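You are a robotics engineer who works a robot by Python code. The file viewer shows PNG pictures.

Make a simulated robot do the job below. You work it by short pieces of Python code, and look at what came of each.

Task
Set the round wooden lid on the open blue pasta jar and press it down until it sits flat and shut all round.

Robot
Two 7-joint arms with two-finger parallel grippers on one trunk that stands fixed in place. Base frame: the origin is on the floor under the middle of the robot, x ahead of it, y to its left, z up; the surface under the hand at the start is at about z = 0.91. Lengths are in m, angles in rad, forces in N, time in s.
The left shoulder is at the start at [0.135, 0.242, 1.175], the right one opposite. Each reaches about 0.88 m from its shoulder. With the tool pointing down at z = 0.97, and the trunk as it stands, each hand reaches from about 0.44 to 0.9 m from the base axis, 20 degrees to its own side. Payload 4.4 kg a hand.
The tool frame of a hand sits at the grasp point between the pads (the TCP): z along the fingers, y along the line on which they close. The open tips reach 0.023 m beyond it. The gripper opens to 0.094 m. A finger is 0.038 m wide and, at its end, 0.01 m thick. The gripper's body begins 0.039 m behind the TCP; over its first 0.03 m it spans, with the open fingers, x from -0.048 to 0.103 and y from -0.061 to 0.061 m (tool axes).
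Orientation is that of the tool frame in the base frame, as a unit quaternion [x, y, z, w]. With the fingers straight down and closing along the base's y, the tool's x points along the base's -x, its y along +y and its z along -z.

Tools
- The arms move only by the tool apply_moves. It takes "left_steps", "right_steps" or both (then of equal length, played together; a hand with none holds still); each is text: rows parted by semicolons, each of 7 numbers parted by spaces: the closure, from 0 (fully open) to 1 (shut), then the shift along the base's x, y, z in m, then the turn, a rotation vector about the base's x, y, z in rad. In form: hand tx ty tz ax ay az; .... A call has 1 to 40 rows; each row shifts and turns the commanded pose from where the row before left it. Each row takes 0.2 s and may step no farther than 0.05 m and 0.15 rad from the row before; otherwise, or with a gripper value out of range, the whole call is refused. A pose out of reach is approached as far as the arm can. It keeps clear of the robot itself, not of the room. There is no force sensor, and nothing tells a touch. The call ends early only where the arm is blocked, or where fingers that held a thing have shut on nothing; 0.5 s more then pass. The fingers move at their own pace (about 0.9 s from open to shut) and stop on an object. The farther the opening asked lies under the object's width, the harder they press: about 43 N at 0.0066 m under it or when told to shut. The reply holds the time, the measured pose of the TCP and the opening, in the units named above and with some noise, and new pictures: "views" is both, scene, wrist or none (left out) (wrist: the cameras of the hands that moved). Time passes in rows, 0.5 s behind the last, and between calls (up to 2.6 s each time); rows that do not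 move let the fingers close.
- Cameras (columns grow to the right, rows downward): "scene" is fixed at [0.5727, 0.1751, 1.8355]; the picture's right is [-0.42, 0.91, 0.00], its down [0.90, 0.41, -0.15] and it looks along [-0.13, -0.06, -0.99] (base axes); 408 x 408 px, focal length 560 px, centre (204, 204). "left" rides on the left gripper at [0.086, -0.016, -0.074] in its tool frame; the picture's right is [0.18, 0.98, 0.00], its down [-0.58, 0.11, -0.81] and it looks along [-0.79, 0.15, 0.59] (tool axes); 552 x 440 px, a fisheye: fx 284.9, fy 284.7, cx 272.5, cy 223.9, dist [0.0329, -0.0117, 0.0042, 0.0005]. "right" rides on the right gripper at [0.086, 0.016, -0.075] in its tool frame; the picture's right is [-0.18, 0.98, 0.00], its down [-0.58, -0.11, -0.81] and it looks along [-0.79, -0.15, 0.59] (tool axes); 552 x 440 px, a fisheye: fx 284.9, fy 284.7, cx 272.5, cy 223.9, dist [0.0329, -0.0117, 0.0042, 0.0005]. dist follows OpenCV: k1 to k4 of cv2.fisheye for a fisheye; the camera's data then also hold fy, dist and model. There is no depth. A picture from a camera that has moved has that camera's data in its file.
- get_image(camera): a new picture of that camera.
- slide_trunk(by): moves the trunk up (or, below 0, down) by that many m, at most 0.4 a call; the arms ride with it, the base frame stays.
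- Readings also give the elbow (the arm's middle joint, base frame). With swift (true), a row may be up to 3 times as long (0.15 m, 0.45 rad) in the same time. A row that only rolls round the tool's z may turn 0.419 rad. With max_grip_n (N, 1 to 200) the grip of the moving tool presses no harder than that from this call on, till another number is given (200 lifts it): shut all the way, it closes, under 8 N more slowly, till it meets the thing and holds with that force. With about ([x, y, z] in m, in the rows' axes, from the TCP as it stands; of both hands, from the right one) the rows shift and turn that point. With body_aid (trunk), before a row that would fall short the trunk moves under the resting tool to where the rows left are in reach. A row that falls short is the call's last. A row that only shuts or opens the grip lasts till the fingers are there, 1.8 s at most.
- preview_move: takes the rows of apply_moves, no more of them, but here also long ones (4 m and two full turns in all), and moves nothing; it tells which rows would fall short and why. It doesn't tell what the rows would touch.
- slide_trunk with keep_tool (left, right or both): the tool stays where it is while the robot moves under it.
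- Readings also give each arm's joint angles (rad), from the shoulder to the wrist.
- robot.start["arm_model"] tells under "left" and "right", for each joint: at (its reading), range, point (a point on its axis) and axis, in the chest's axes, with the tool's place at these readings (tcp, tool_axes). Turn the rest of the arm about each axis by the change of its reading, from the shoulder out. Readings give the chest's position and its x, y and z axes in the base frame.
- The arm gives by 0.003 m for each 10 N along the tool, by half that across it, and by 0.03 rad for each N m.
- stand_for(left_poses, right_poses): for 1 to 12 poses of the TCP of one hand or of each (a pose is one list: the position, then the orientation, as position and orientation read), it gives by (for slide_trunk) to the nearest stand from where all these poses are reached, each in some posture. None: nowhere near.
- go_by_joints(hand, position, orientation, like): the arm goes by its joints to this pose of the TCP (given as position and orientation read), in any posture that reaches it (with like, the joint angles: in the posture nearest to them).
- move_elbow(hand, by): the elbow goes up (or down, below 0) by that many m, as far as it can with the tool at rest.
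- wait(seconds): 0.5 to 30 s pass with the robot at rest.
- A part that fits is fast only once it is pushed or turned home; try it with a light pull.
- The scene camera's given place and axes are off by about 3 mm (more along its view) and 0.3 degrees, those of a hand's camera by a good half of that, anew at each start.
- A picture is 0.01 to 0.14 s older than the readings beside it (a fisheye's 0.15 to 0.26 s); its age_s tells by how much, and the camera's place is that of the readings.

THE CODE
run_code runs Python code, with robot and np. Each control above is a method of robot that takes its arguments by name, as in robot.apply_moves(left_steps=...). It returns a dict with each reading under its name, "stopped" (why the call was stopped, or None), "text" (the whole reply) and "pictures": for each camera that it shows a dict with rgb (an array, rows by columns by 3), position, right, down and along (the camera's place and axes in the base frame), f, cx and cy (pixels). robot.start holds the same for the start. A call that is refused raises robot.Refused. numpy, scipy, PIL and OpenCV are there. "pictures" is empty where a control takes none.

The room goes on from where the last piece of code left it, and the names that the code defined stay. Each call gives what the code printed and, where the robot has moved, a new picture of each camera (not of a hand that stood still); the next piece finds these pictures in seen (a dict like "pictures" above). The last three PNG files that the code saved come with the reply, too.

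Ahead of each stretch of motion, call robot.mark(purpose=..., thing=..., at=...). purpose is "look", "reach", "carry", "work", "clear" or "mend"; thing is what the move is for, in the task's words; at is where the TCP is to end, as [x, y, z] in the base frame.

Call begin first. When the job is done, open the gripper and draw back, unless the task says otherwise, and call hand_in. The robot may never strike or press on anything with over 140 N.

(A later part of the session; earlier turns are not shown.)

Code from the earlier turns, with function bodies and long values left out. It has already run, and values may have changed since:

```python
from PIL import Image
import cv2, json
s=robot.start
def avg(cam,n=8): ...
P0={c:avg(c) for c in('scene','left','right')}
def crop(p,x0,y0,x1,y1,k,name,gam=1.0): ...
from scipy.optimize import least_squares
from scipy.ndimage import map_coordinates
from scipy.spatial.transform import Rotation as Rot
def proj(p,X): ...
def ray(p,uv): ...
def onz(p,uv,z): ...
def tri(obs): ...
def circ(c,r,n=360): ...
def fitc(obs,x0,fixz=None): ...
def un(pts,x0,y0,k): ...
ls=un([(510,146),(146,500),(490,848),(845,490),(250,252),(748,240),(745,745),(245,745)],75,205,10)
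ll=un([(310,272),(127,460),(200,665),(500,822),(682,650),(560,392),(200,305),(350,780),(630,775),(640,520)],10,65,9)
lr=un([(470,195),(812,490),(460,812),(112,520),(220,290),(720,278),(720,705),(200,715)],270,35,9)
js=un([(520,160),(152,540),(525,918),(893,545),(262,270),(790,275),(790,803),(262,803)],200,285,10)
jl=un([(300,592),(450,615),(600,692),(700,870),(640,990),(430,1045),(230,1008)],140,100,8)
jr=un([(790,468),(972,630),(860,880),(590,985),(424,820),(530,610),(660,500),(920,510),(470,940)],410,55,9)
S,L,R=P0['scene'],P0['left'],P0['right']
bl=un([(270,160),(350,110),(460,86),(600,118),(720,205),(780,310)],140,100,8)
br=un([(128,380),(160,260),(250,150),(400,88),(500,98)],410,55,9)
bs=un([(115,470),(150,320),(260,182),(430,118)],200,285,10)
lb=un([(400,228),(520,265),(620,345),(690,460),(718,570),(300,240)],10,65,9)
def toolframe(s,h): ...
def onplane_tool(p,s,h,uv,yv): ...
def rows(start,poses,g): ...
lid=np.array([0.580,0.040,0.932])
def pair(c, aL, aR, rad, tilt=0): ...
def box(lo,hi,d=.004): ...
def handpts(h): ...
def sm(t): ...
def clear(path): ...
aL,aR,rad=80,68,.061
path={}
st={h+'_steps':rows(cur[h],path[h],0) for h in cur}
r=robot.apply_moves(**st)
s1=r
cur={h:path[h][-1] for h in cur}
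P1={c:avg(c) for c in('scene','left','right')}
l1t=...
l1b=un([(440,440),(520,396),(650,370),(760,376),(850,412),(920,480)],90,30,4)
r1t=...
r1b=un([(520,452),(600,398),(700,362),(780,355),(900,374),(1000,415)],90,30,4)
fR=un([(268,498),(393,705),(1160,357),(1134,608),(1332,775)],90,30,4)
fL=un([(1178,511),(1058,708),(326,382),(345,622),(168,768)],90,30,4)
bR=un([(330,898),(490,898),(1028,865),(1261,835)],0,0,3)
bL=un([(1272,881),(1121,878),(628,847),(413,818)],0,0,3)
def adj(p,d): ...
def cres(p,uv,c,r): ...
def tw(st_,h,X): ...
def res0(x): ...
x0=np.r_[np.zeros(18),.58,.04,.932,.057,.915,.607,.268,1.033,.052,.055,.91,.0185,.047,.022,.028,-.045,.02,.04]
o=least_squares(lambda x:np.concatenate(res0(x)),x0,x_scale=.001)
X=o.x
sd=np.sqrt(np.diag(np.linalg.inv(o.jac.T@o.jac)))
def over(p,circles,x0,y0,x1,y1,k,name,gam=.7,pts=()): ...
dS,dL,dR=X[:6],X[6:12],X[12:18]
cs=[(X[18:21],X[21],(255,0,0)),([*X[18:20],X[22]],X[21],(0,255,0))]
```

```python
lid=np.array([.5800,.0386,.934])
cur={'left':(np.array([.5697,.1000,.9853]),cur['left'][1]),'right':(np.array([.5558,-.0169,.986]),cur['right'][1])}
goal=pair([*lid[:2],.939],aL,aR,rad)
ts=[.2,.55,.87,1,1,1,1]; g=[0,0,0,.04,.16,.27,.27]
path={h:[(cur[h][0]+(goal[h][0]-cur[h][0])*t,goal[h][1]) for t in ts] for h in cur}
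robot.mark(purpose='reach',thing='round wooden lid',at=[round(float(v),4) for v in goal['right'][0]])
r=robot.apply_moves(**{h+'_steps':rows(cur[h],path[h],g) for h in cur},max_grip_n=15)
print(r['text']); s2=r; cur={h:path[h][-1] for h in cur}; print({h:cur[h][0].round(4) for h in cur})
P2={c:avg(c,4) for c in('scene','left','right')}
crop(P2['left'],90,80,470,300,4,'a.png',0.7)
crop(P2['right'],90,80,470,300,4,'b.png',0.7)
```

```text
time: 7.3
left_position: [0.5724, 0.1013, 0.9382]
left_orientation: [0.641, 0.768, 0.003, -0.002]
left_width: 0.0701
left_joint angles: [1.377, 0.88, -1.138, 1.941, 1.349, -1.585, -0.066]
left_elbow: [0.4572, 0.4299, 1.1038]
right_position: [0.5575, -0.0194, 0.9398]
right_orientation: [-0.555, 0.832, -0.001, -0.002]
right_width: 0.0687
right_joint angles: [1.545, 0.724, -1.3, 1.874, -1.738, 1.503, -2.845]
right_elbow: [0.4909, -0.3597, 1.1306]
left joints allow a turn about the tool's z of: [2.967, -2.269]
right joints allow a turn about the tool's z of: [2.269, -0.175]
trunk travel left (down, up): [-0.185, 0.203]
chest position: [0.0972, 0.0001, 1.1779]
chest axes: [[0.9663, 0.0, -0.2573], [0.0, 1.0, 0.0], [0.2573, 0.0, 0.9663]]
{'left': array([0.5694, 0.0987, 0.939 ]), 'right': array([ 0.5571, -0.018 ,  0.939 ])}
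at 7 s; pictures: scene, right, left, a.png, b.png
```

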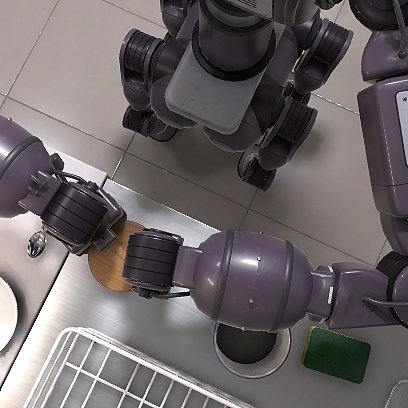

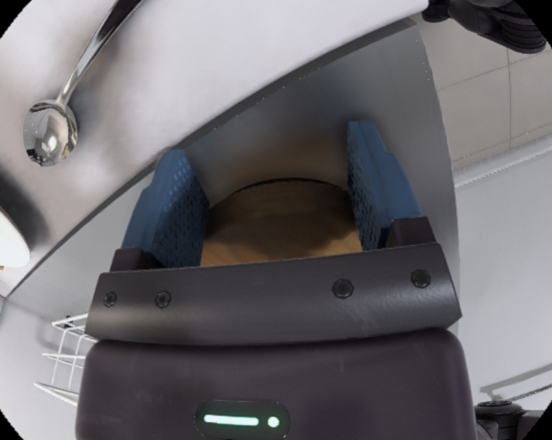

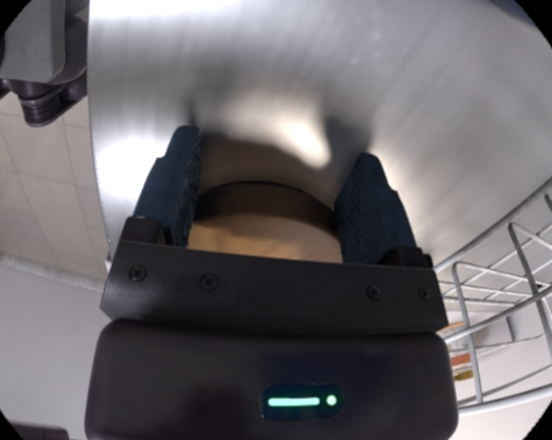

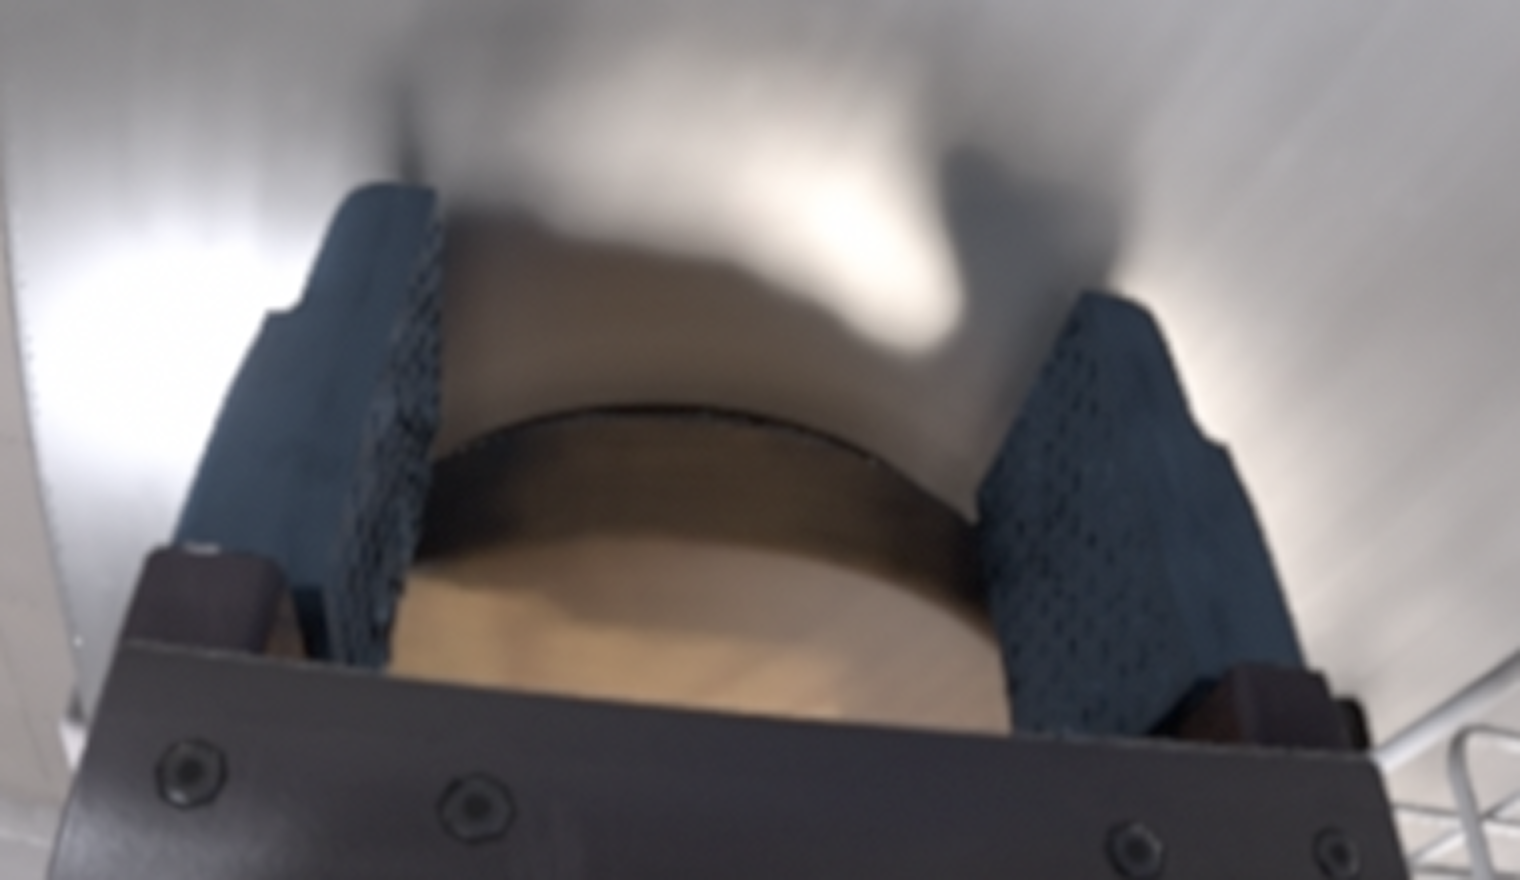

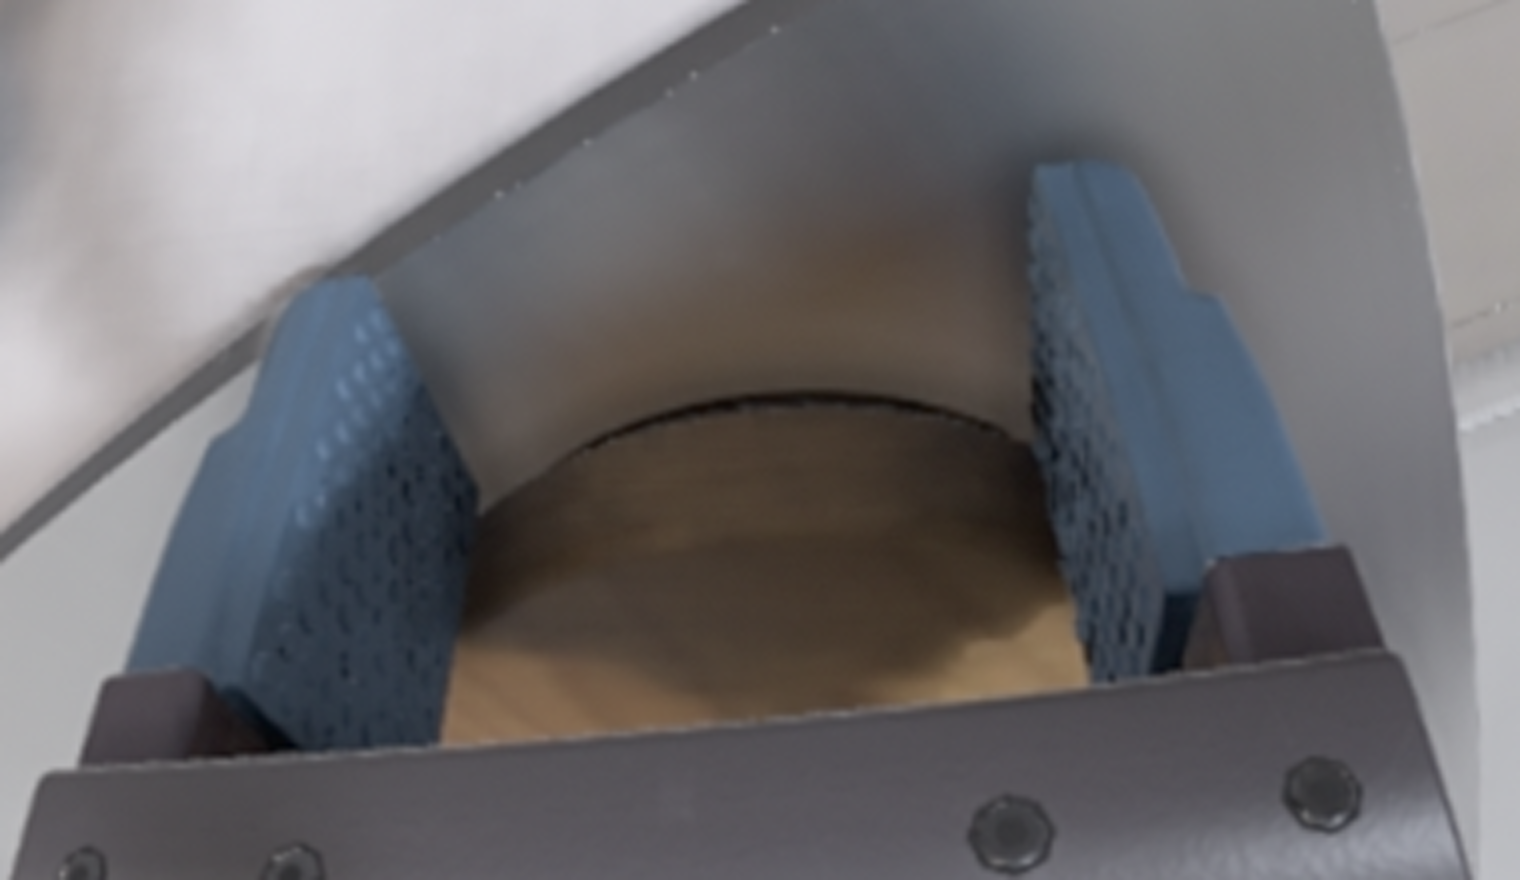

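```python
AM=s['arm_model']
def fk(st_,h):
    m=AM[h]; q=np.array(st_[h+'_joint angles'])-m['at']; p=np.array(m['tcp']); A=np.array(m['tool_axes']).T
    for i in range(6,-1,-1):
        ax=np.array(m['axis'][i]); Rr=Rot.from_rotvec(ax/np.linalg.norm(ax)*q[i]).as_matrix(); p=m['point'][i]+Rr@(p-m['point'][i]); A=Rr@A
    C=np.array(st_['chest axes']).T
    return np.array(st_['chest position'])+C@p,C@A
for s_,P in((s,P0),(s1,P1),(s2,P2)):
    for h in cur:
        p,A=fk(s_,h); print(h,s_[h+'_position'],p.round(4),Rot.from_matrix(A).as_quat().round(4),((P[h]['position']-p)@A).round(4))
def snap(p,c,r,a0,a1,n=25,w=4,ch=None,sign=0):
    # strongest edge near the projected circle between angles a0..a1 (deg)
    a=np.radians(np.linspace(a0,a1,n)); U=np.stack([np.cos(a),np.sin(a),0*a],1); Y=np.array(c)+r*U
    q=proj(p,Y); t=proj(p,Y+1e-4*np.cross([0,0,1],U))-q; t/=np.linalg.norm(t,axis=1)[:,None]; nn=np.stack([t[:,1],-t[:,0]],1)
    nn*=np.sign(((proj(p,Y+1e-4*U)-q)*nn).sum(1))[:,None]
    d=np.arange(-w,w+.01,.1); out=[]
    for qi,ni,ti in zip(q,nn,t):
        pr=0
        for e in(-1,0,1):
            z=qi+d[:,None]*ni+e*ti; pr=pr+np.stack([map_coordinates(p['rgb'][...,k],[z[:,1],z[:,0]],order=1) for k in range(3)],1)/3
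        from scipy.ndimage import gaussian_filter1d
        g=gaussian_filter1d(pr,5,axis=0,order=1,mode='nearest')
        m=np.linalg.norm(g,axis=1) if ch is None else g@np.array(ch,float)
        out.append(qi+d[np.argmax(m)]*ni)
    return np.array(out)
L2,R2,S2=adj(P2['left'],dL),adj(P2['right'],dR),adj(P2['scene'],dS)
S_=adj(S,dS)
e0=snap(S_,lid,.057,-100,0); e2=snap(S2,lid+[.003,0,0],.057,-100,0)
def fixr(obs,c,r):
    o=least_squares(lambda x:np.concatenate([cres(p,uv,np.array([*x,c[2]]),r) for p,uv in obs]),c[:2],x_scale=.001,loss='soft_l1',f_scale=.3); return o.x.round(4),np.sqrt(np.mean(o.fun**2)).round(2)
print('scene before/after',fixr([(S_,e0)],lid,.057),fixr([(S2,e2)],lid,.057))
cs=[([.582,.0386,.934],.057,(255,0,0)),([.582,.0386,.917],.057,(0,255,0)),([.582,.0386,.909],.05,(0,255,255))]
over(L2,cs,170,150,380,280,6,'a.png',.5); over(R2,cs,170,150,380,280,6,'b.png',.5);over(S2,cs[:1],75,205,175,305,8,'c.png',.7,pts=e2)
```

```text
left [0.4334, 0.3428, 1.1651] [0.4344 0.3424 1.1655] [-0.0002  1.      0.0001  0.0002] [ 0.0876 -0.0172 -0.0726]
right [0.4602, -0.0112, 1.2414] [ 0.4591 -0.0107  1.2428] [-0.0002  1.      0.0004  0.    ] [ 0.0866  0.0166 -0.0748]
left [0.5694, 0.1003, 0.9856] [0.5701 0.1006 0.9851] [ 0.6416  0.767   0.0006 -0.0019] [ 0.0849 -0.0183 -0.0744]
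right [0.5554, -0.0172, 0.9858] [ 0.5564 -0.0165  0.9855] [-0.5587  0.8294  0.001  -0.0034] [ 0.0871  0.0172 -0.0757]
left [0.5724, 0.1013, 0.9382] [0.5719 0.1012 0.9386] [ 0.6407  0.7678  0.004  -0.0017] [ 0.0858 -0.0177 -0.0741]
right [0.5575, -0.0194, 0.9398] [ 0.5589 -0.02    0.9396] [-0.5546  0.8321 -0.0006 -0.0013] [ 0.0883  0.0164 -0.0736]
scene before/after (array([0.5794, 0.0378]), np.float64(0.41)) (array([0.5829, 0.0363]), np.float64(0.71))
at 7 s; pictures: a.png, b.png, c.png
```

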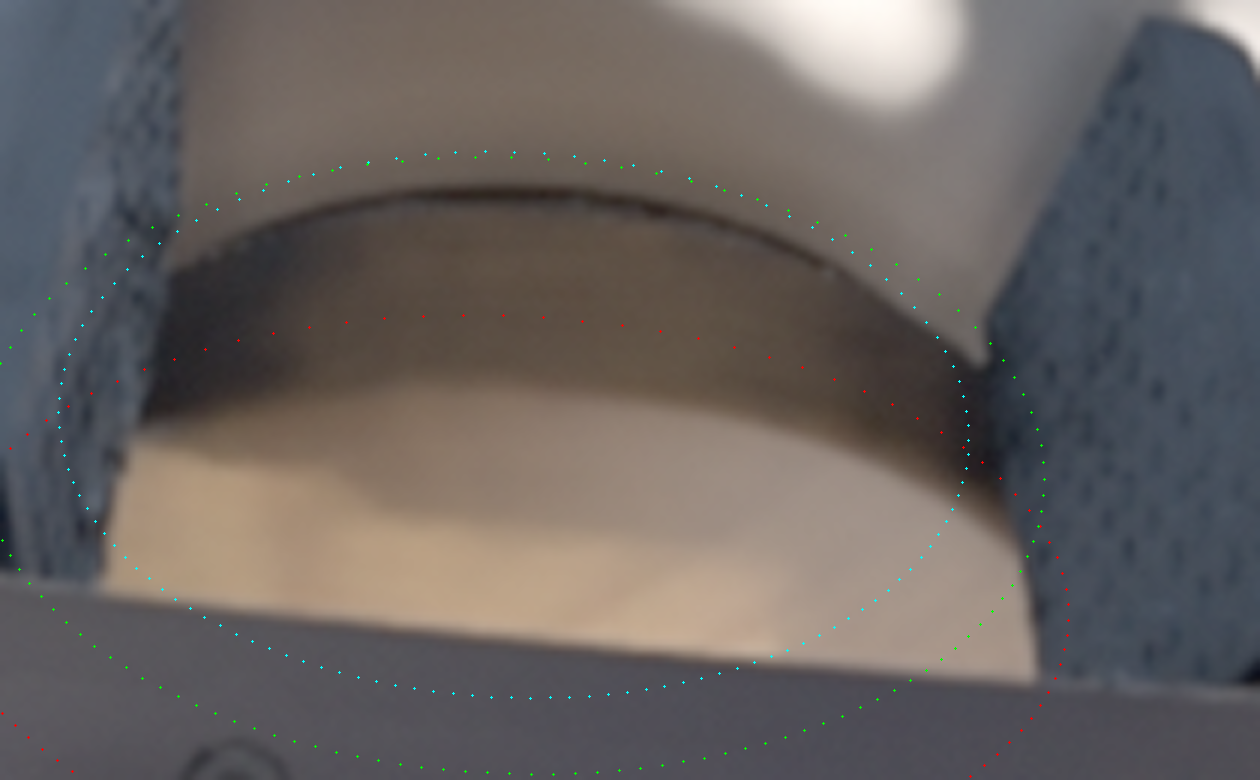

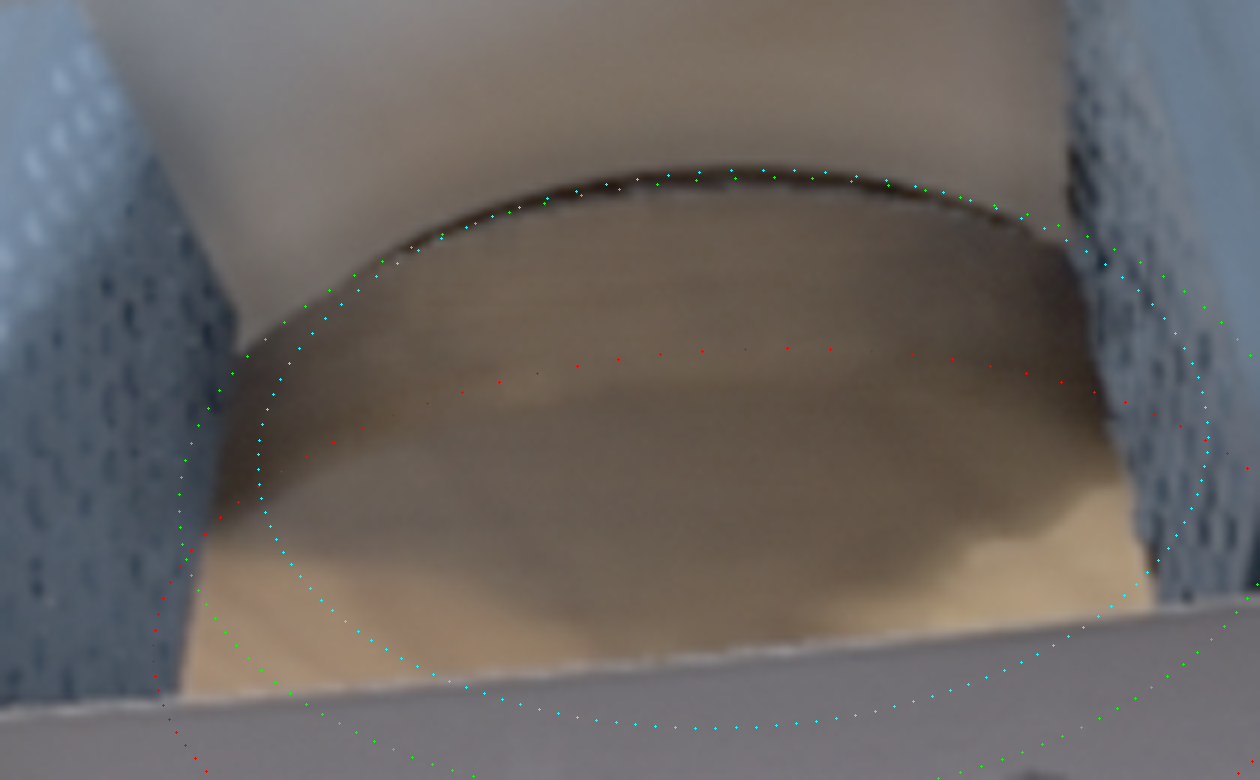

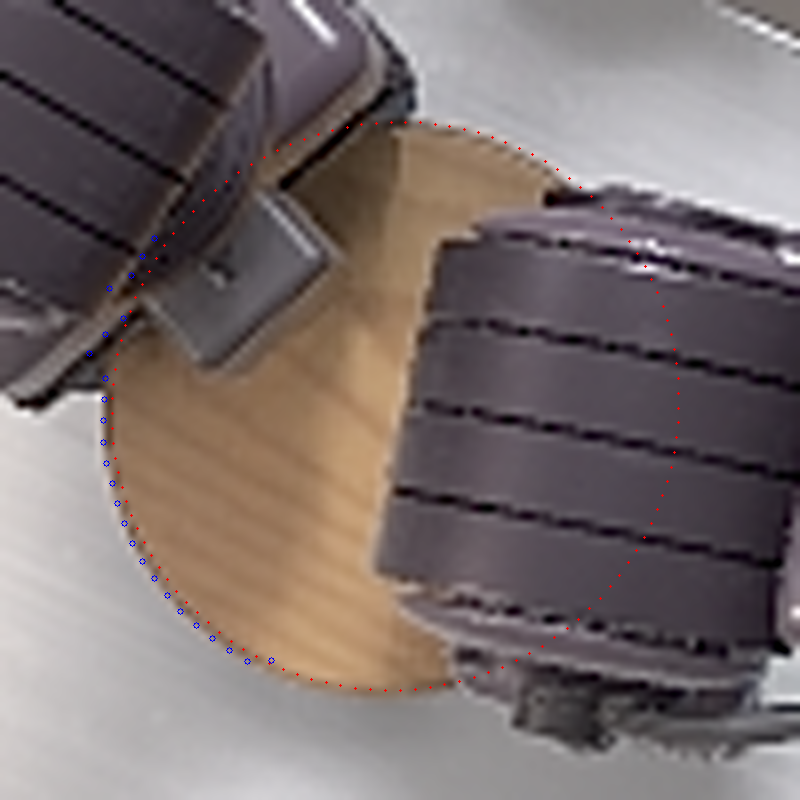

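```python
jar=np.array([.609,.2677,1.032])
U={h:cur[h][1].as_matrix()[:,0] for h in cur}
path={h:[(cur[h][0]-.001*U[h]+[0,0,z],cur[h][1]) for z in(.002,.011,.025,.04)] for h in cur}
robot.mark(purpose='carry',thing='round wooden lid',at=[round(float(v),4) for v in cur['right'][0]+[.026,.2307,.115]])
r=robot.apply_moves(**{h+'_steps':rows(cur[h],path[h],.27) for h in cur})
print(r['text']); s3=r; cur={h:path[h][-1] for h in cur}; print({h:(cur[h][0].round(4),fk(r,h)[0].round(4)) for h in cur})
P3={c:avg(c,4) for c in('scene','left','right')}
Image.fromarray(np.vstack([np.hstack([crop(P[h],170,150,380,280,4,None,.5) for h in('left','right')]) for P in(P2,P3)])).save('a.png')
```

```text
time: 9.1
left_position: [0.5706, 0.0986, 0.9794]
left_orientation: [0.639, 0.769, 0.001, -0.002]
left_width: 0.0841
left_joint angles: [1.443, 0.902, -1.11, 1.967, 1.431, -1.625, -0.042]
left_elbow: [0.463, 0.4274, 1.1278]
right_position: [0.5573, -0.0173, 0.9798]
right_orientation: [-0.558, 0.83, 0.0, -0.002]
right_width: 0.0678
right_joint angles: [1.599, 0.74, -1.257, 1.895, -1.669, 1.552, -2.838]
right_elbow: [0.4974, -0.3579, 1.1526]
left joints allow a turn about the tool's z of: [2.967, -2.269]
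right joints allow a turn about the tool's z of: [2.269, -0.175]
trunk travel left (down, up): [-0.185, 0.203]
chest position: [0.0979, 0.0001, 1.1771]
chest axes: [[0.9657, 0.0, -0.2596], [0.0, 1.0, 0.0], [0.2596, 0.0, 0.9657]]
{'left': (array([0.5696, 0.0977, 0.979 ]), array([0.5701, 0.0985, 0.9788])), 'right': (array([ 0.5575, -0.017 ,  0.979 ]), array([ 0.558 , -0.0175,  0.979 ]))}
at 10 s; pictures: scene, right, left, a.png
```

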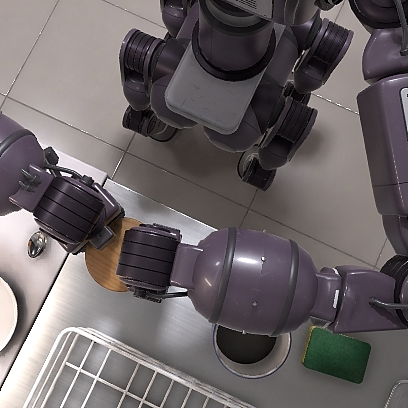

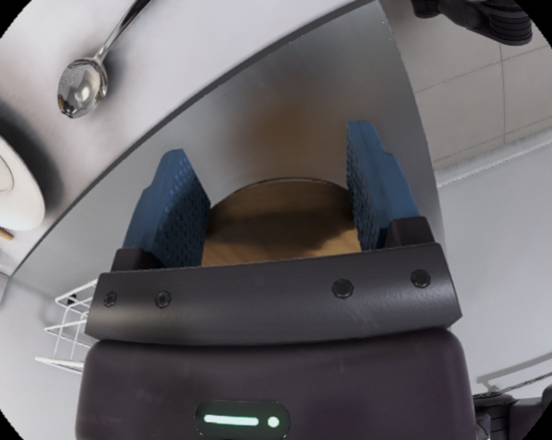

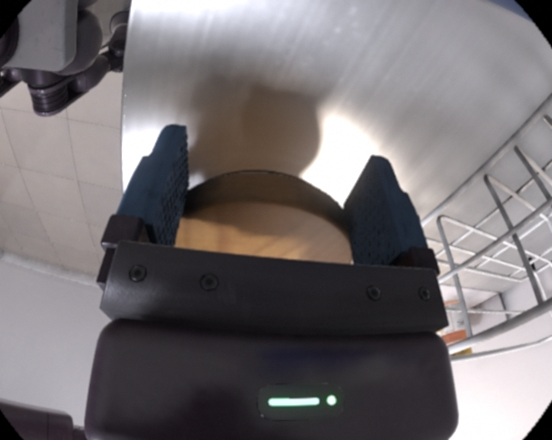

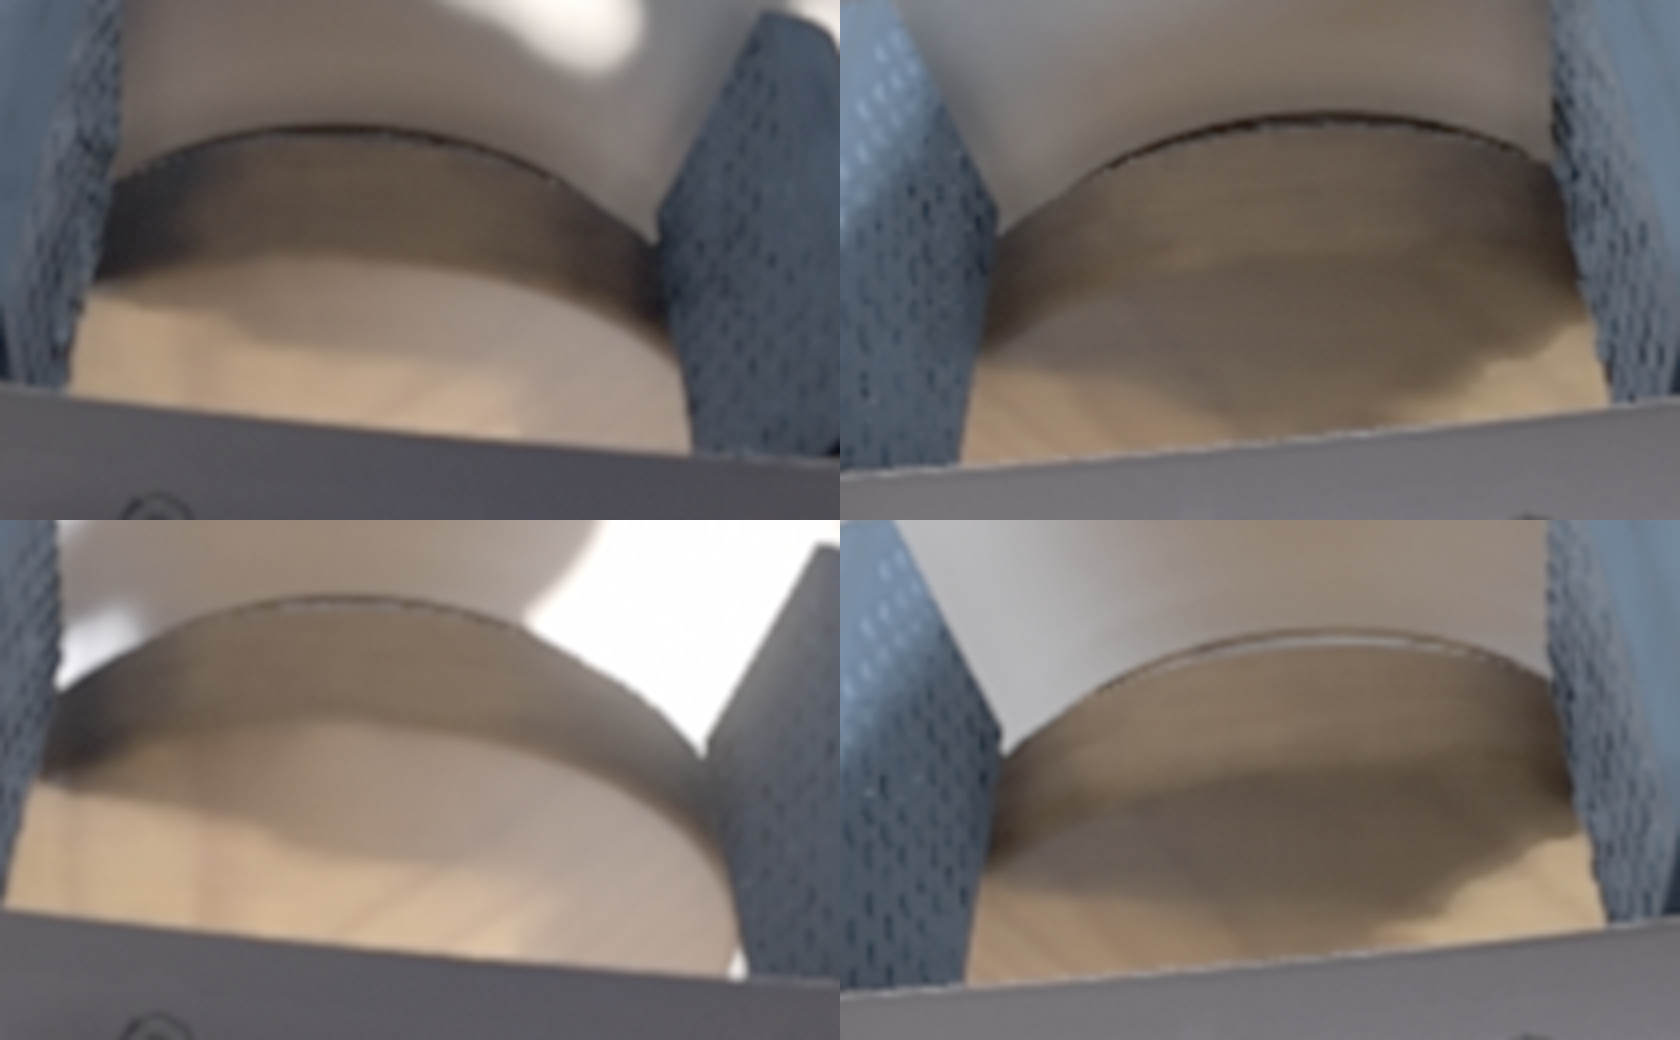

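```python
from scipy.ndimage import gaussian_filter1d
def ang(p,c): v=p['position']-np.array(c); return np.degrees(np.arctan2(v[1],v[0]))
L0,R0c,L1,R1=adj(L,dL),adj(R,dR),adj(P1['left'],dL),adj(P1['right'],dR)
lt=[.580,.0386,.934]; lbm=[.580,.0386,.917]
E={}
for n,p in(('L0',L0),('R0',R0c),('L1',L1),('R1',R1)):
    a=ang(p,lt); E[n+'t']=snap(p,lt,.057,a+85,a+275,30,3); E[n+'b']=snap(p,lbm,.057,a-60,a+60,20,3)
E['St']=snap(S_,lt,.057,130,310,30,2); E['Sb']=snap(S_,lbm,.057,-30,110,20,2)
L3,R3,S3=adj(P3['left'],dL),adj(P3['right'],dR),adj(P3['scene'],dS)
cs=[([.582,.0395,.974],.057,(255,0,0)),([.582,.0395,.957],.057,(0,255,0)),([.582,.0395,.949],.05,(0,255,255))]
over(L3,cs,170,150,380,280,4,'a.png',.5); over(R3,cs,170,150,380,280,4,'b.png',.5)
over(L1,[],160,90,370,260,4,'c.png',.6,pts=np.vstack([E['L1t'],E['L1b']]));over(R1,[],180,90,390,260,4,'d.png',.6,pts=np.vstack([E['R1t'],E['R1b']]))
ld=lambda n:np.array(Image.open(n))
Image.fromarray(np.vstack([np.hstack([ld('a.png'),ld('b.png')]),np.hstack([ld('c.png'),ld('d.png')])])).save('e.png')
import os
for n in 'abcd': os.remove(n+'.png')
over(S3,cs[:1],75,205,175,305,8,'f.png',.7)
```

```text
at 10 s; pictures: e.png, f.png
```

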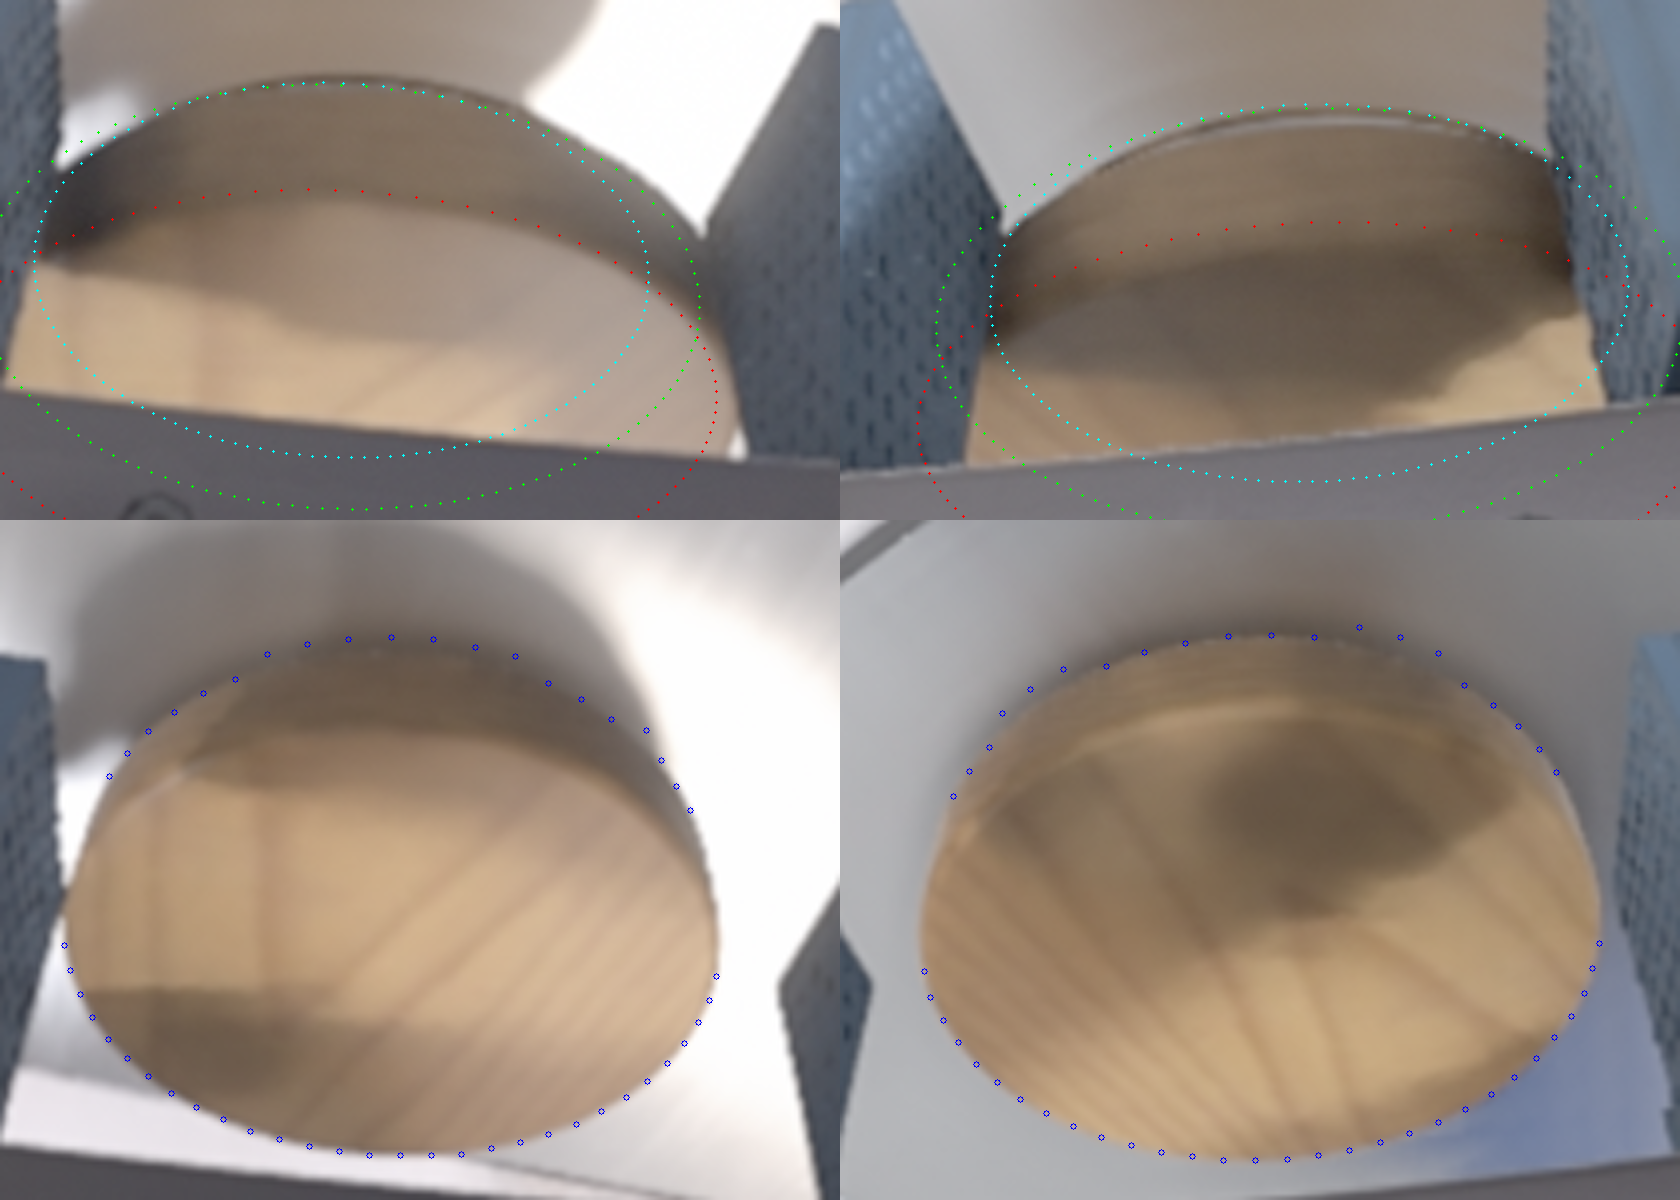

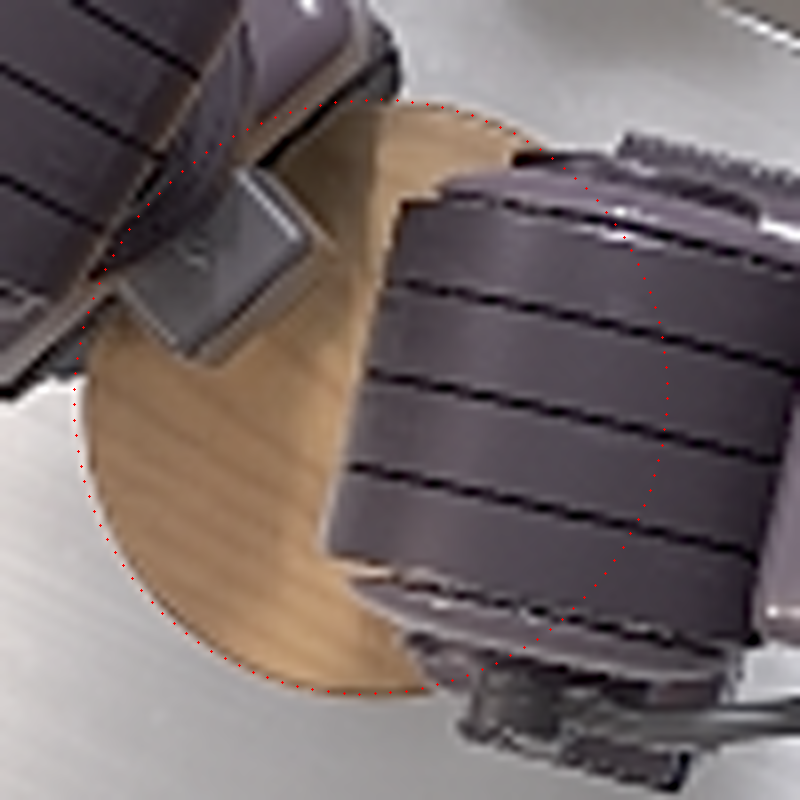

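```python
G={'left':.20,'right':.27}
path={h:[(cur[h][0]+[0,0,z],cur[h][1]) for z in(.002,.007,.014,.022)] for h in cur}
r=robot.apply_moves(**{h+'_steps':rows(cur[h],path[h],G[h]) for h in cur},max_grip_n=200)
print(r['text']); s4=r; cur={h:path[h][-1] for h in cur}; print({h:(cur[h][0].round(4),fk(r,h)[0].round(4)) for h in cur})
P4={c:avg(c,4) for c in('scene','left','right')}
Image.fromarray(np.vstack([np.hstack([crop(P[h],170,150,380,280,4,None,.5) for h in('left','right')]) for P in(P3,P4)])).save('a.png')
```

```text
time: 10.9
left_position: [0.5707, 0.1009, 0.9862]
left_orientation: [0.638, 0.77, 0.005, -0.001]
left_width: 0.0753
left_joint angles: [1.45, 0.909, -1.101, 1.97, 1.438, -1.634, -0.037]
left_elbow: [0.4644, 0.4296, 1.1329]
right_position: [0.558, -0.0197, 0.9852]
right_orientation: [-0.555, 0.832, -0.001, -0.003]
right_width: 0.0674
right_joint angles: [1.606, 0.745, -1.251, 1.897, -1.658, 1.559, -2.834]
right_elbow: [0.4996, -0.358, 1.1557]
left joints allow a turn about the tool's z of: [2.967, -2.269]
right joints allow a turn about the tool's z of: [2.269, -0.175]
trunk travel left (down, up): [-0.185, 0.204]
chest position: [0.0978, 0.0001, 1.1772]
chest axes: [[0.9657, 0.0, -0.2595], [0.0, 1.0, 0.0], [0.2595, 0.0, 0.9657]]
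stopped in row 2 (left hand): the held thing left the tool; the commanded pose is now the measured one
{'left': (array([0.5696, 0.0977, 1.001 ]), array([0.5713, 0.1005, 0.9859])), 'right': (array([ 0.5575, -0.017 ,  1.001 ]), array([ 0.5583, -0.0186,  0.9848]))}
at 11 s; pictures: scene, right, left, a.png
```

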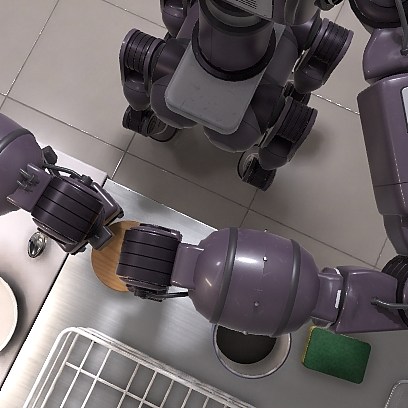

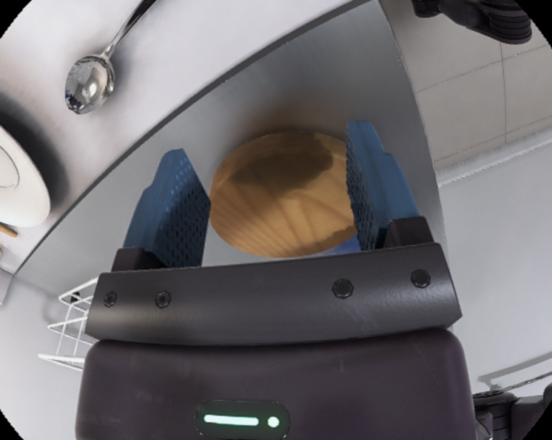

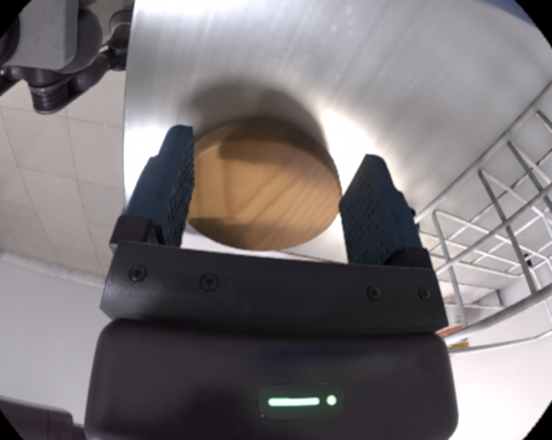

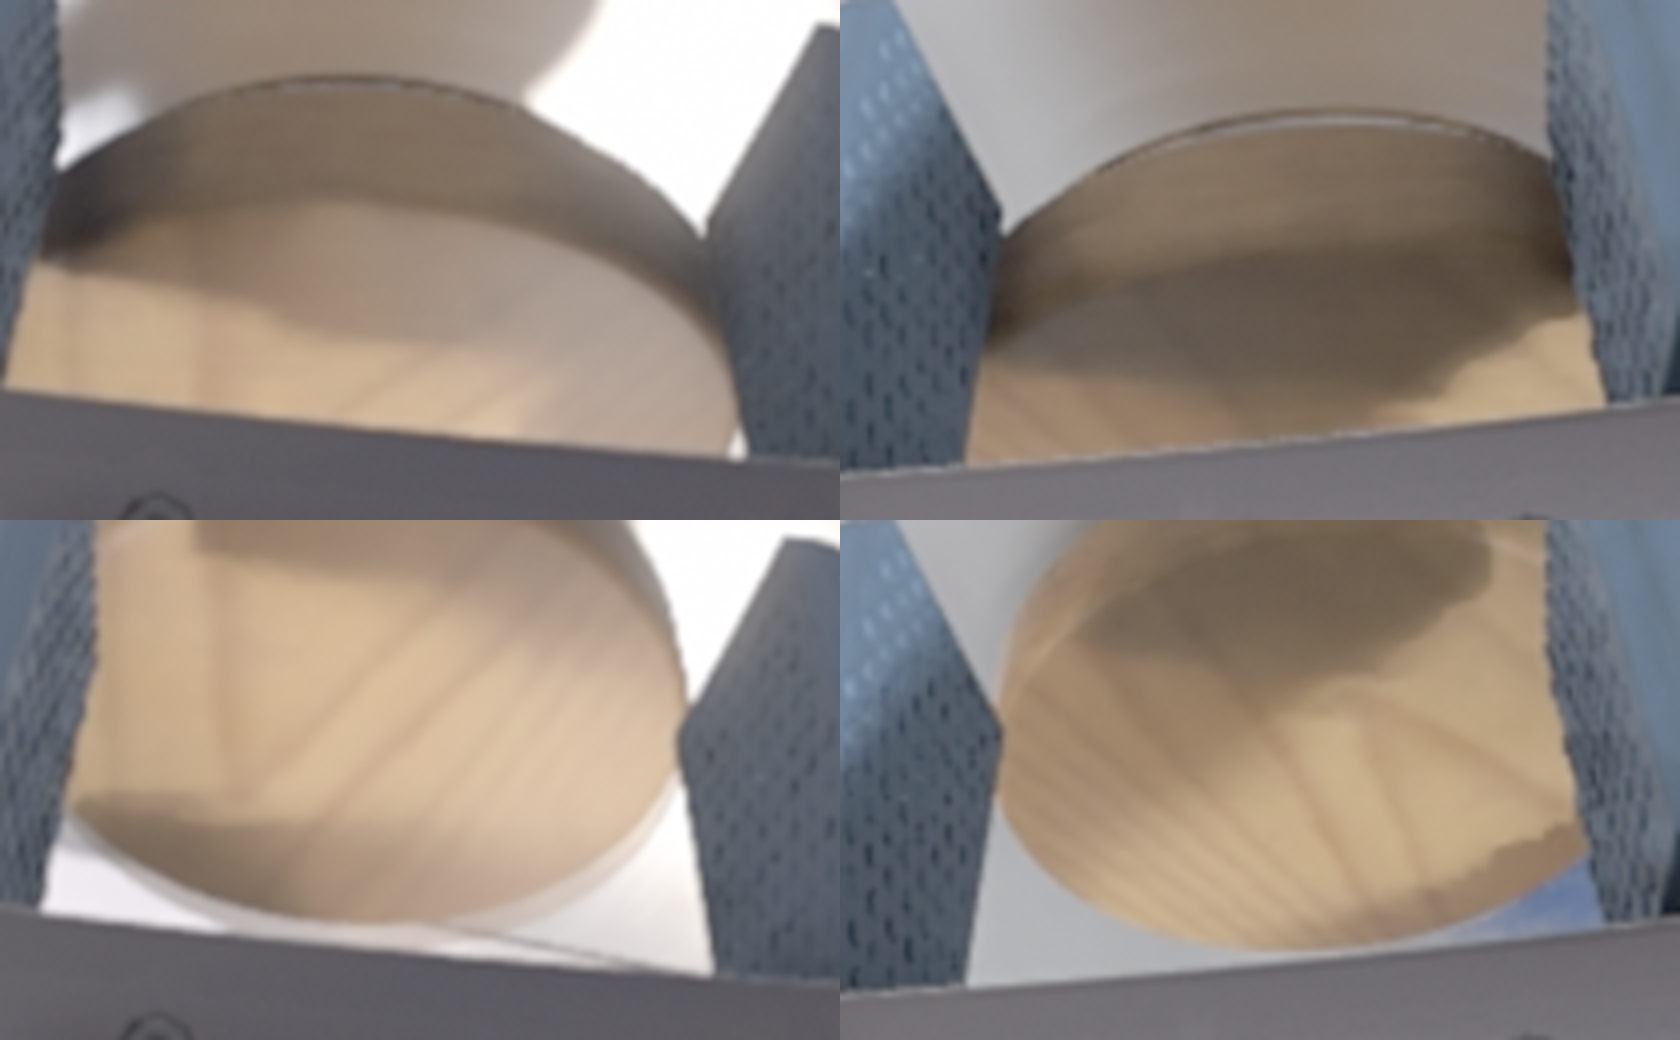

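```python
P4={c:avg(c,6) for c in('scene','left','right')}
L4,R4,S4=adj(P4['left'],dL),adj(P4['right'],dR),adj(P4['scene'],dS)
c=np.array([.581,.042,.934])
for it in range(3):
    eL=snap(L4,c,.057,ang(L4,c)+110,ang(L4,c)+250,25,6 if it==0 else 3); eR=snap(R4,c,.057,ang(R4,c)+125,ang(R4,c)+250,25,6 if it==0 else 3); eS=np.vstack([snap(S4,c,.057,-55,30,20,2),snap(S4,c,.057,178,198,5,2)])
    c[:2]=fixr([(L4,eL),(R4,eR),(S4,eS)],c,.057)[0]
    print(c,fixr([(L4,eL)],c,.057),fixr([(R4,eR)],c,.057),fixr([(S4,eS)],c,.057))
print('before',fixr([(L1,E['L1t'])],c,.057),fixr([(R1,E['R1t'])],c,.057),fixr([(S_,E['St'])],c,.057))
cs=[(c,.057,(255,0,0)),(c-[0,0,.017],.057,(0,255,0))]
over(L4,cs,160,90,370,260,4,'c.png',.6,pts=eL);over(R4,cs,180,90,390,260,4,'d.png',.6,pts=eR);over(S4,cs[:1],75,205,175,305,8,'f.png',.7,pts=eS)
print(Rot.from_matrix(fk(s4,'left')[1]).as_quat().round(4),Rot.from_matrix(fk(s4,'right')[1]).as_quat().round(4))
```

```text
[0.5817 0.0417 0.934 ] (array([0.5852, 0.0337]), np.float64(2.44)) (array([0.5874, 0.0472]), np.float64(1.21)) (array([0.5805, 0.041 ]), np.float64(0.42))
[0.5808 0.0417 0.934 ] (array([0.5806, 0.0386]), np.float64(1.76)) (array([0.5818, 0.0448]), np.float64(2.04)) (array([0.5807, 0.0412]), np.float64(0.41))
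[0.5804 0.0412 0.934 ] (array([0.5803, 0.0385]), np.float64(2.0)) (array([0.5804, 0.0442]), np.float64(1.86)) (array([0.5806, 0.0409]), np.float64(0.4))
before (array([0.5806, 0.035 ]), np.float64(0.68)) (array([0.582 , 0.0406]), np.float64(0.28)) (array([0.5796, 0.0384]), np.float64(0.29))
[ 0.6374  0.7706  0.0039 -0.0006] [-0.555   0.8318 -0.0001 -0.0031]
at 11 s; pictures: c.png, d.png, f.png
```

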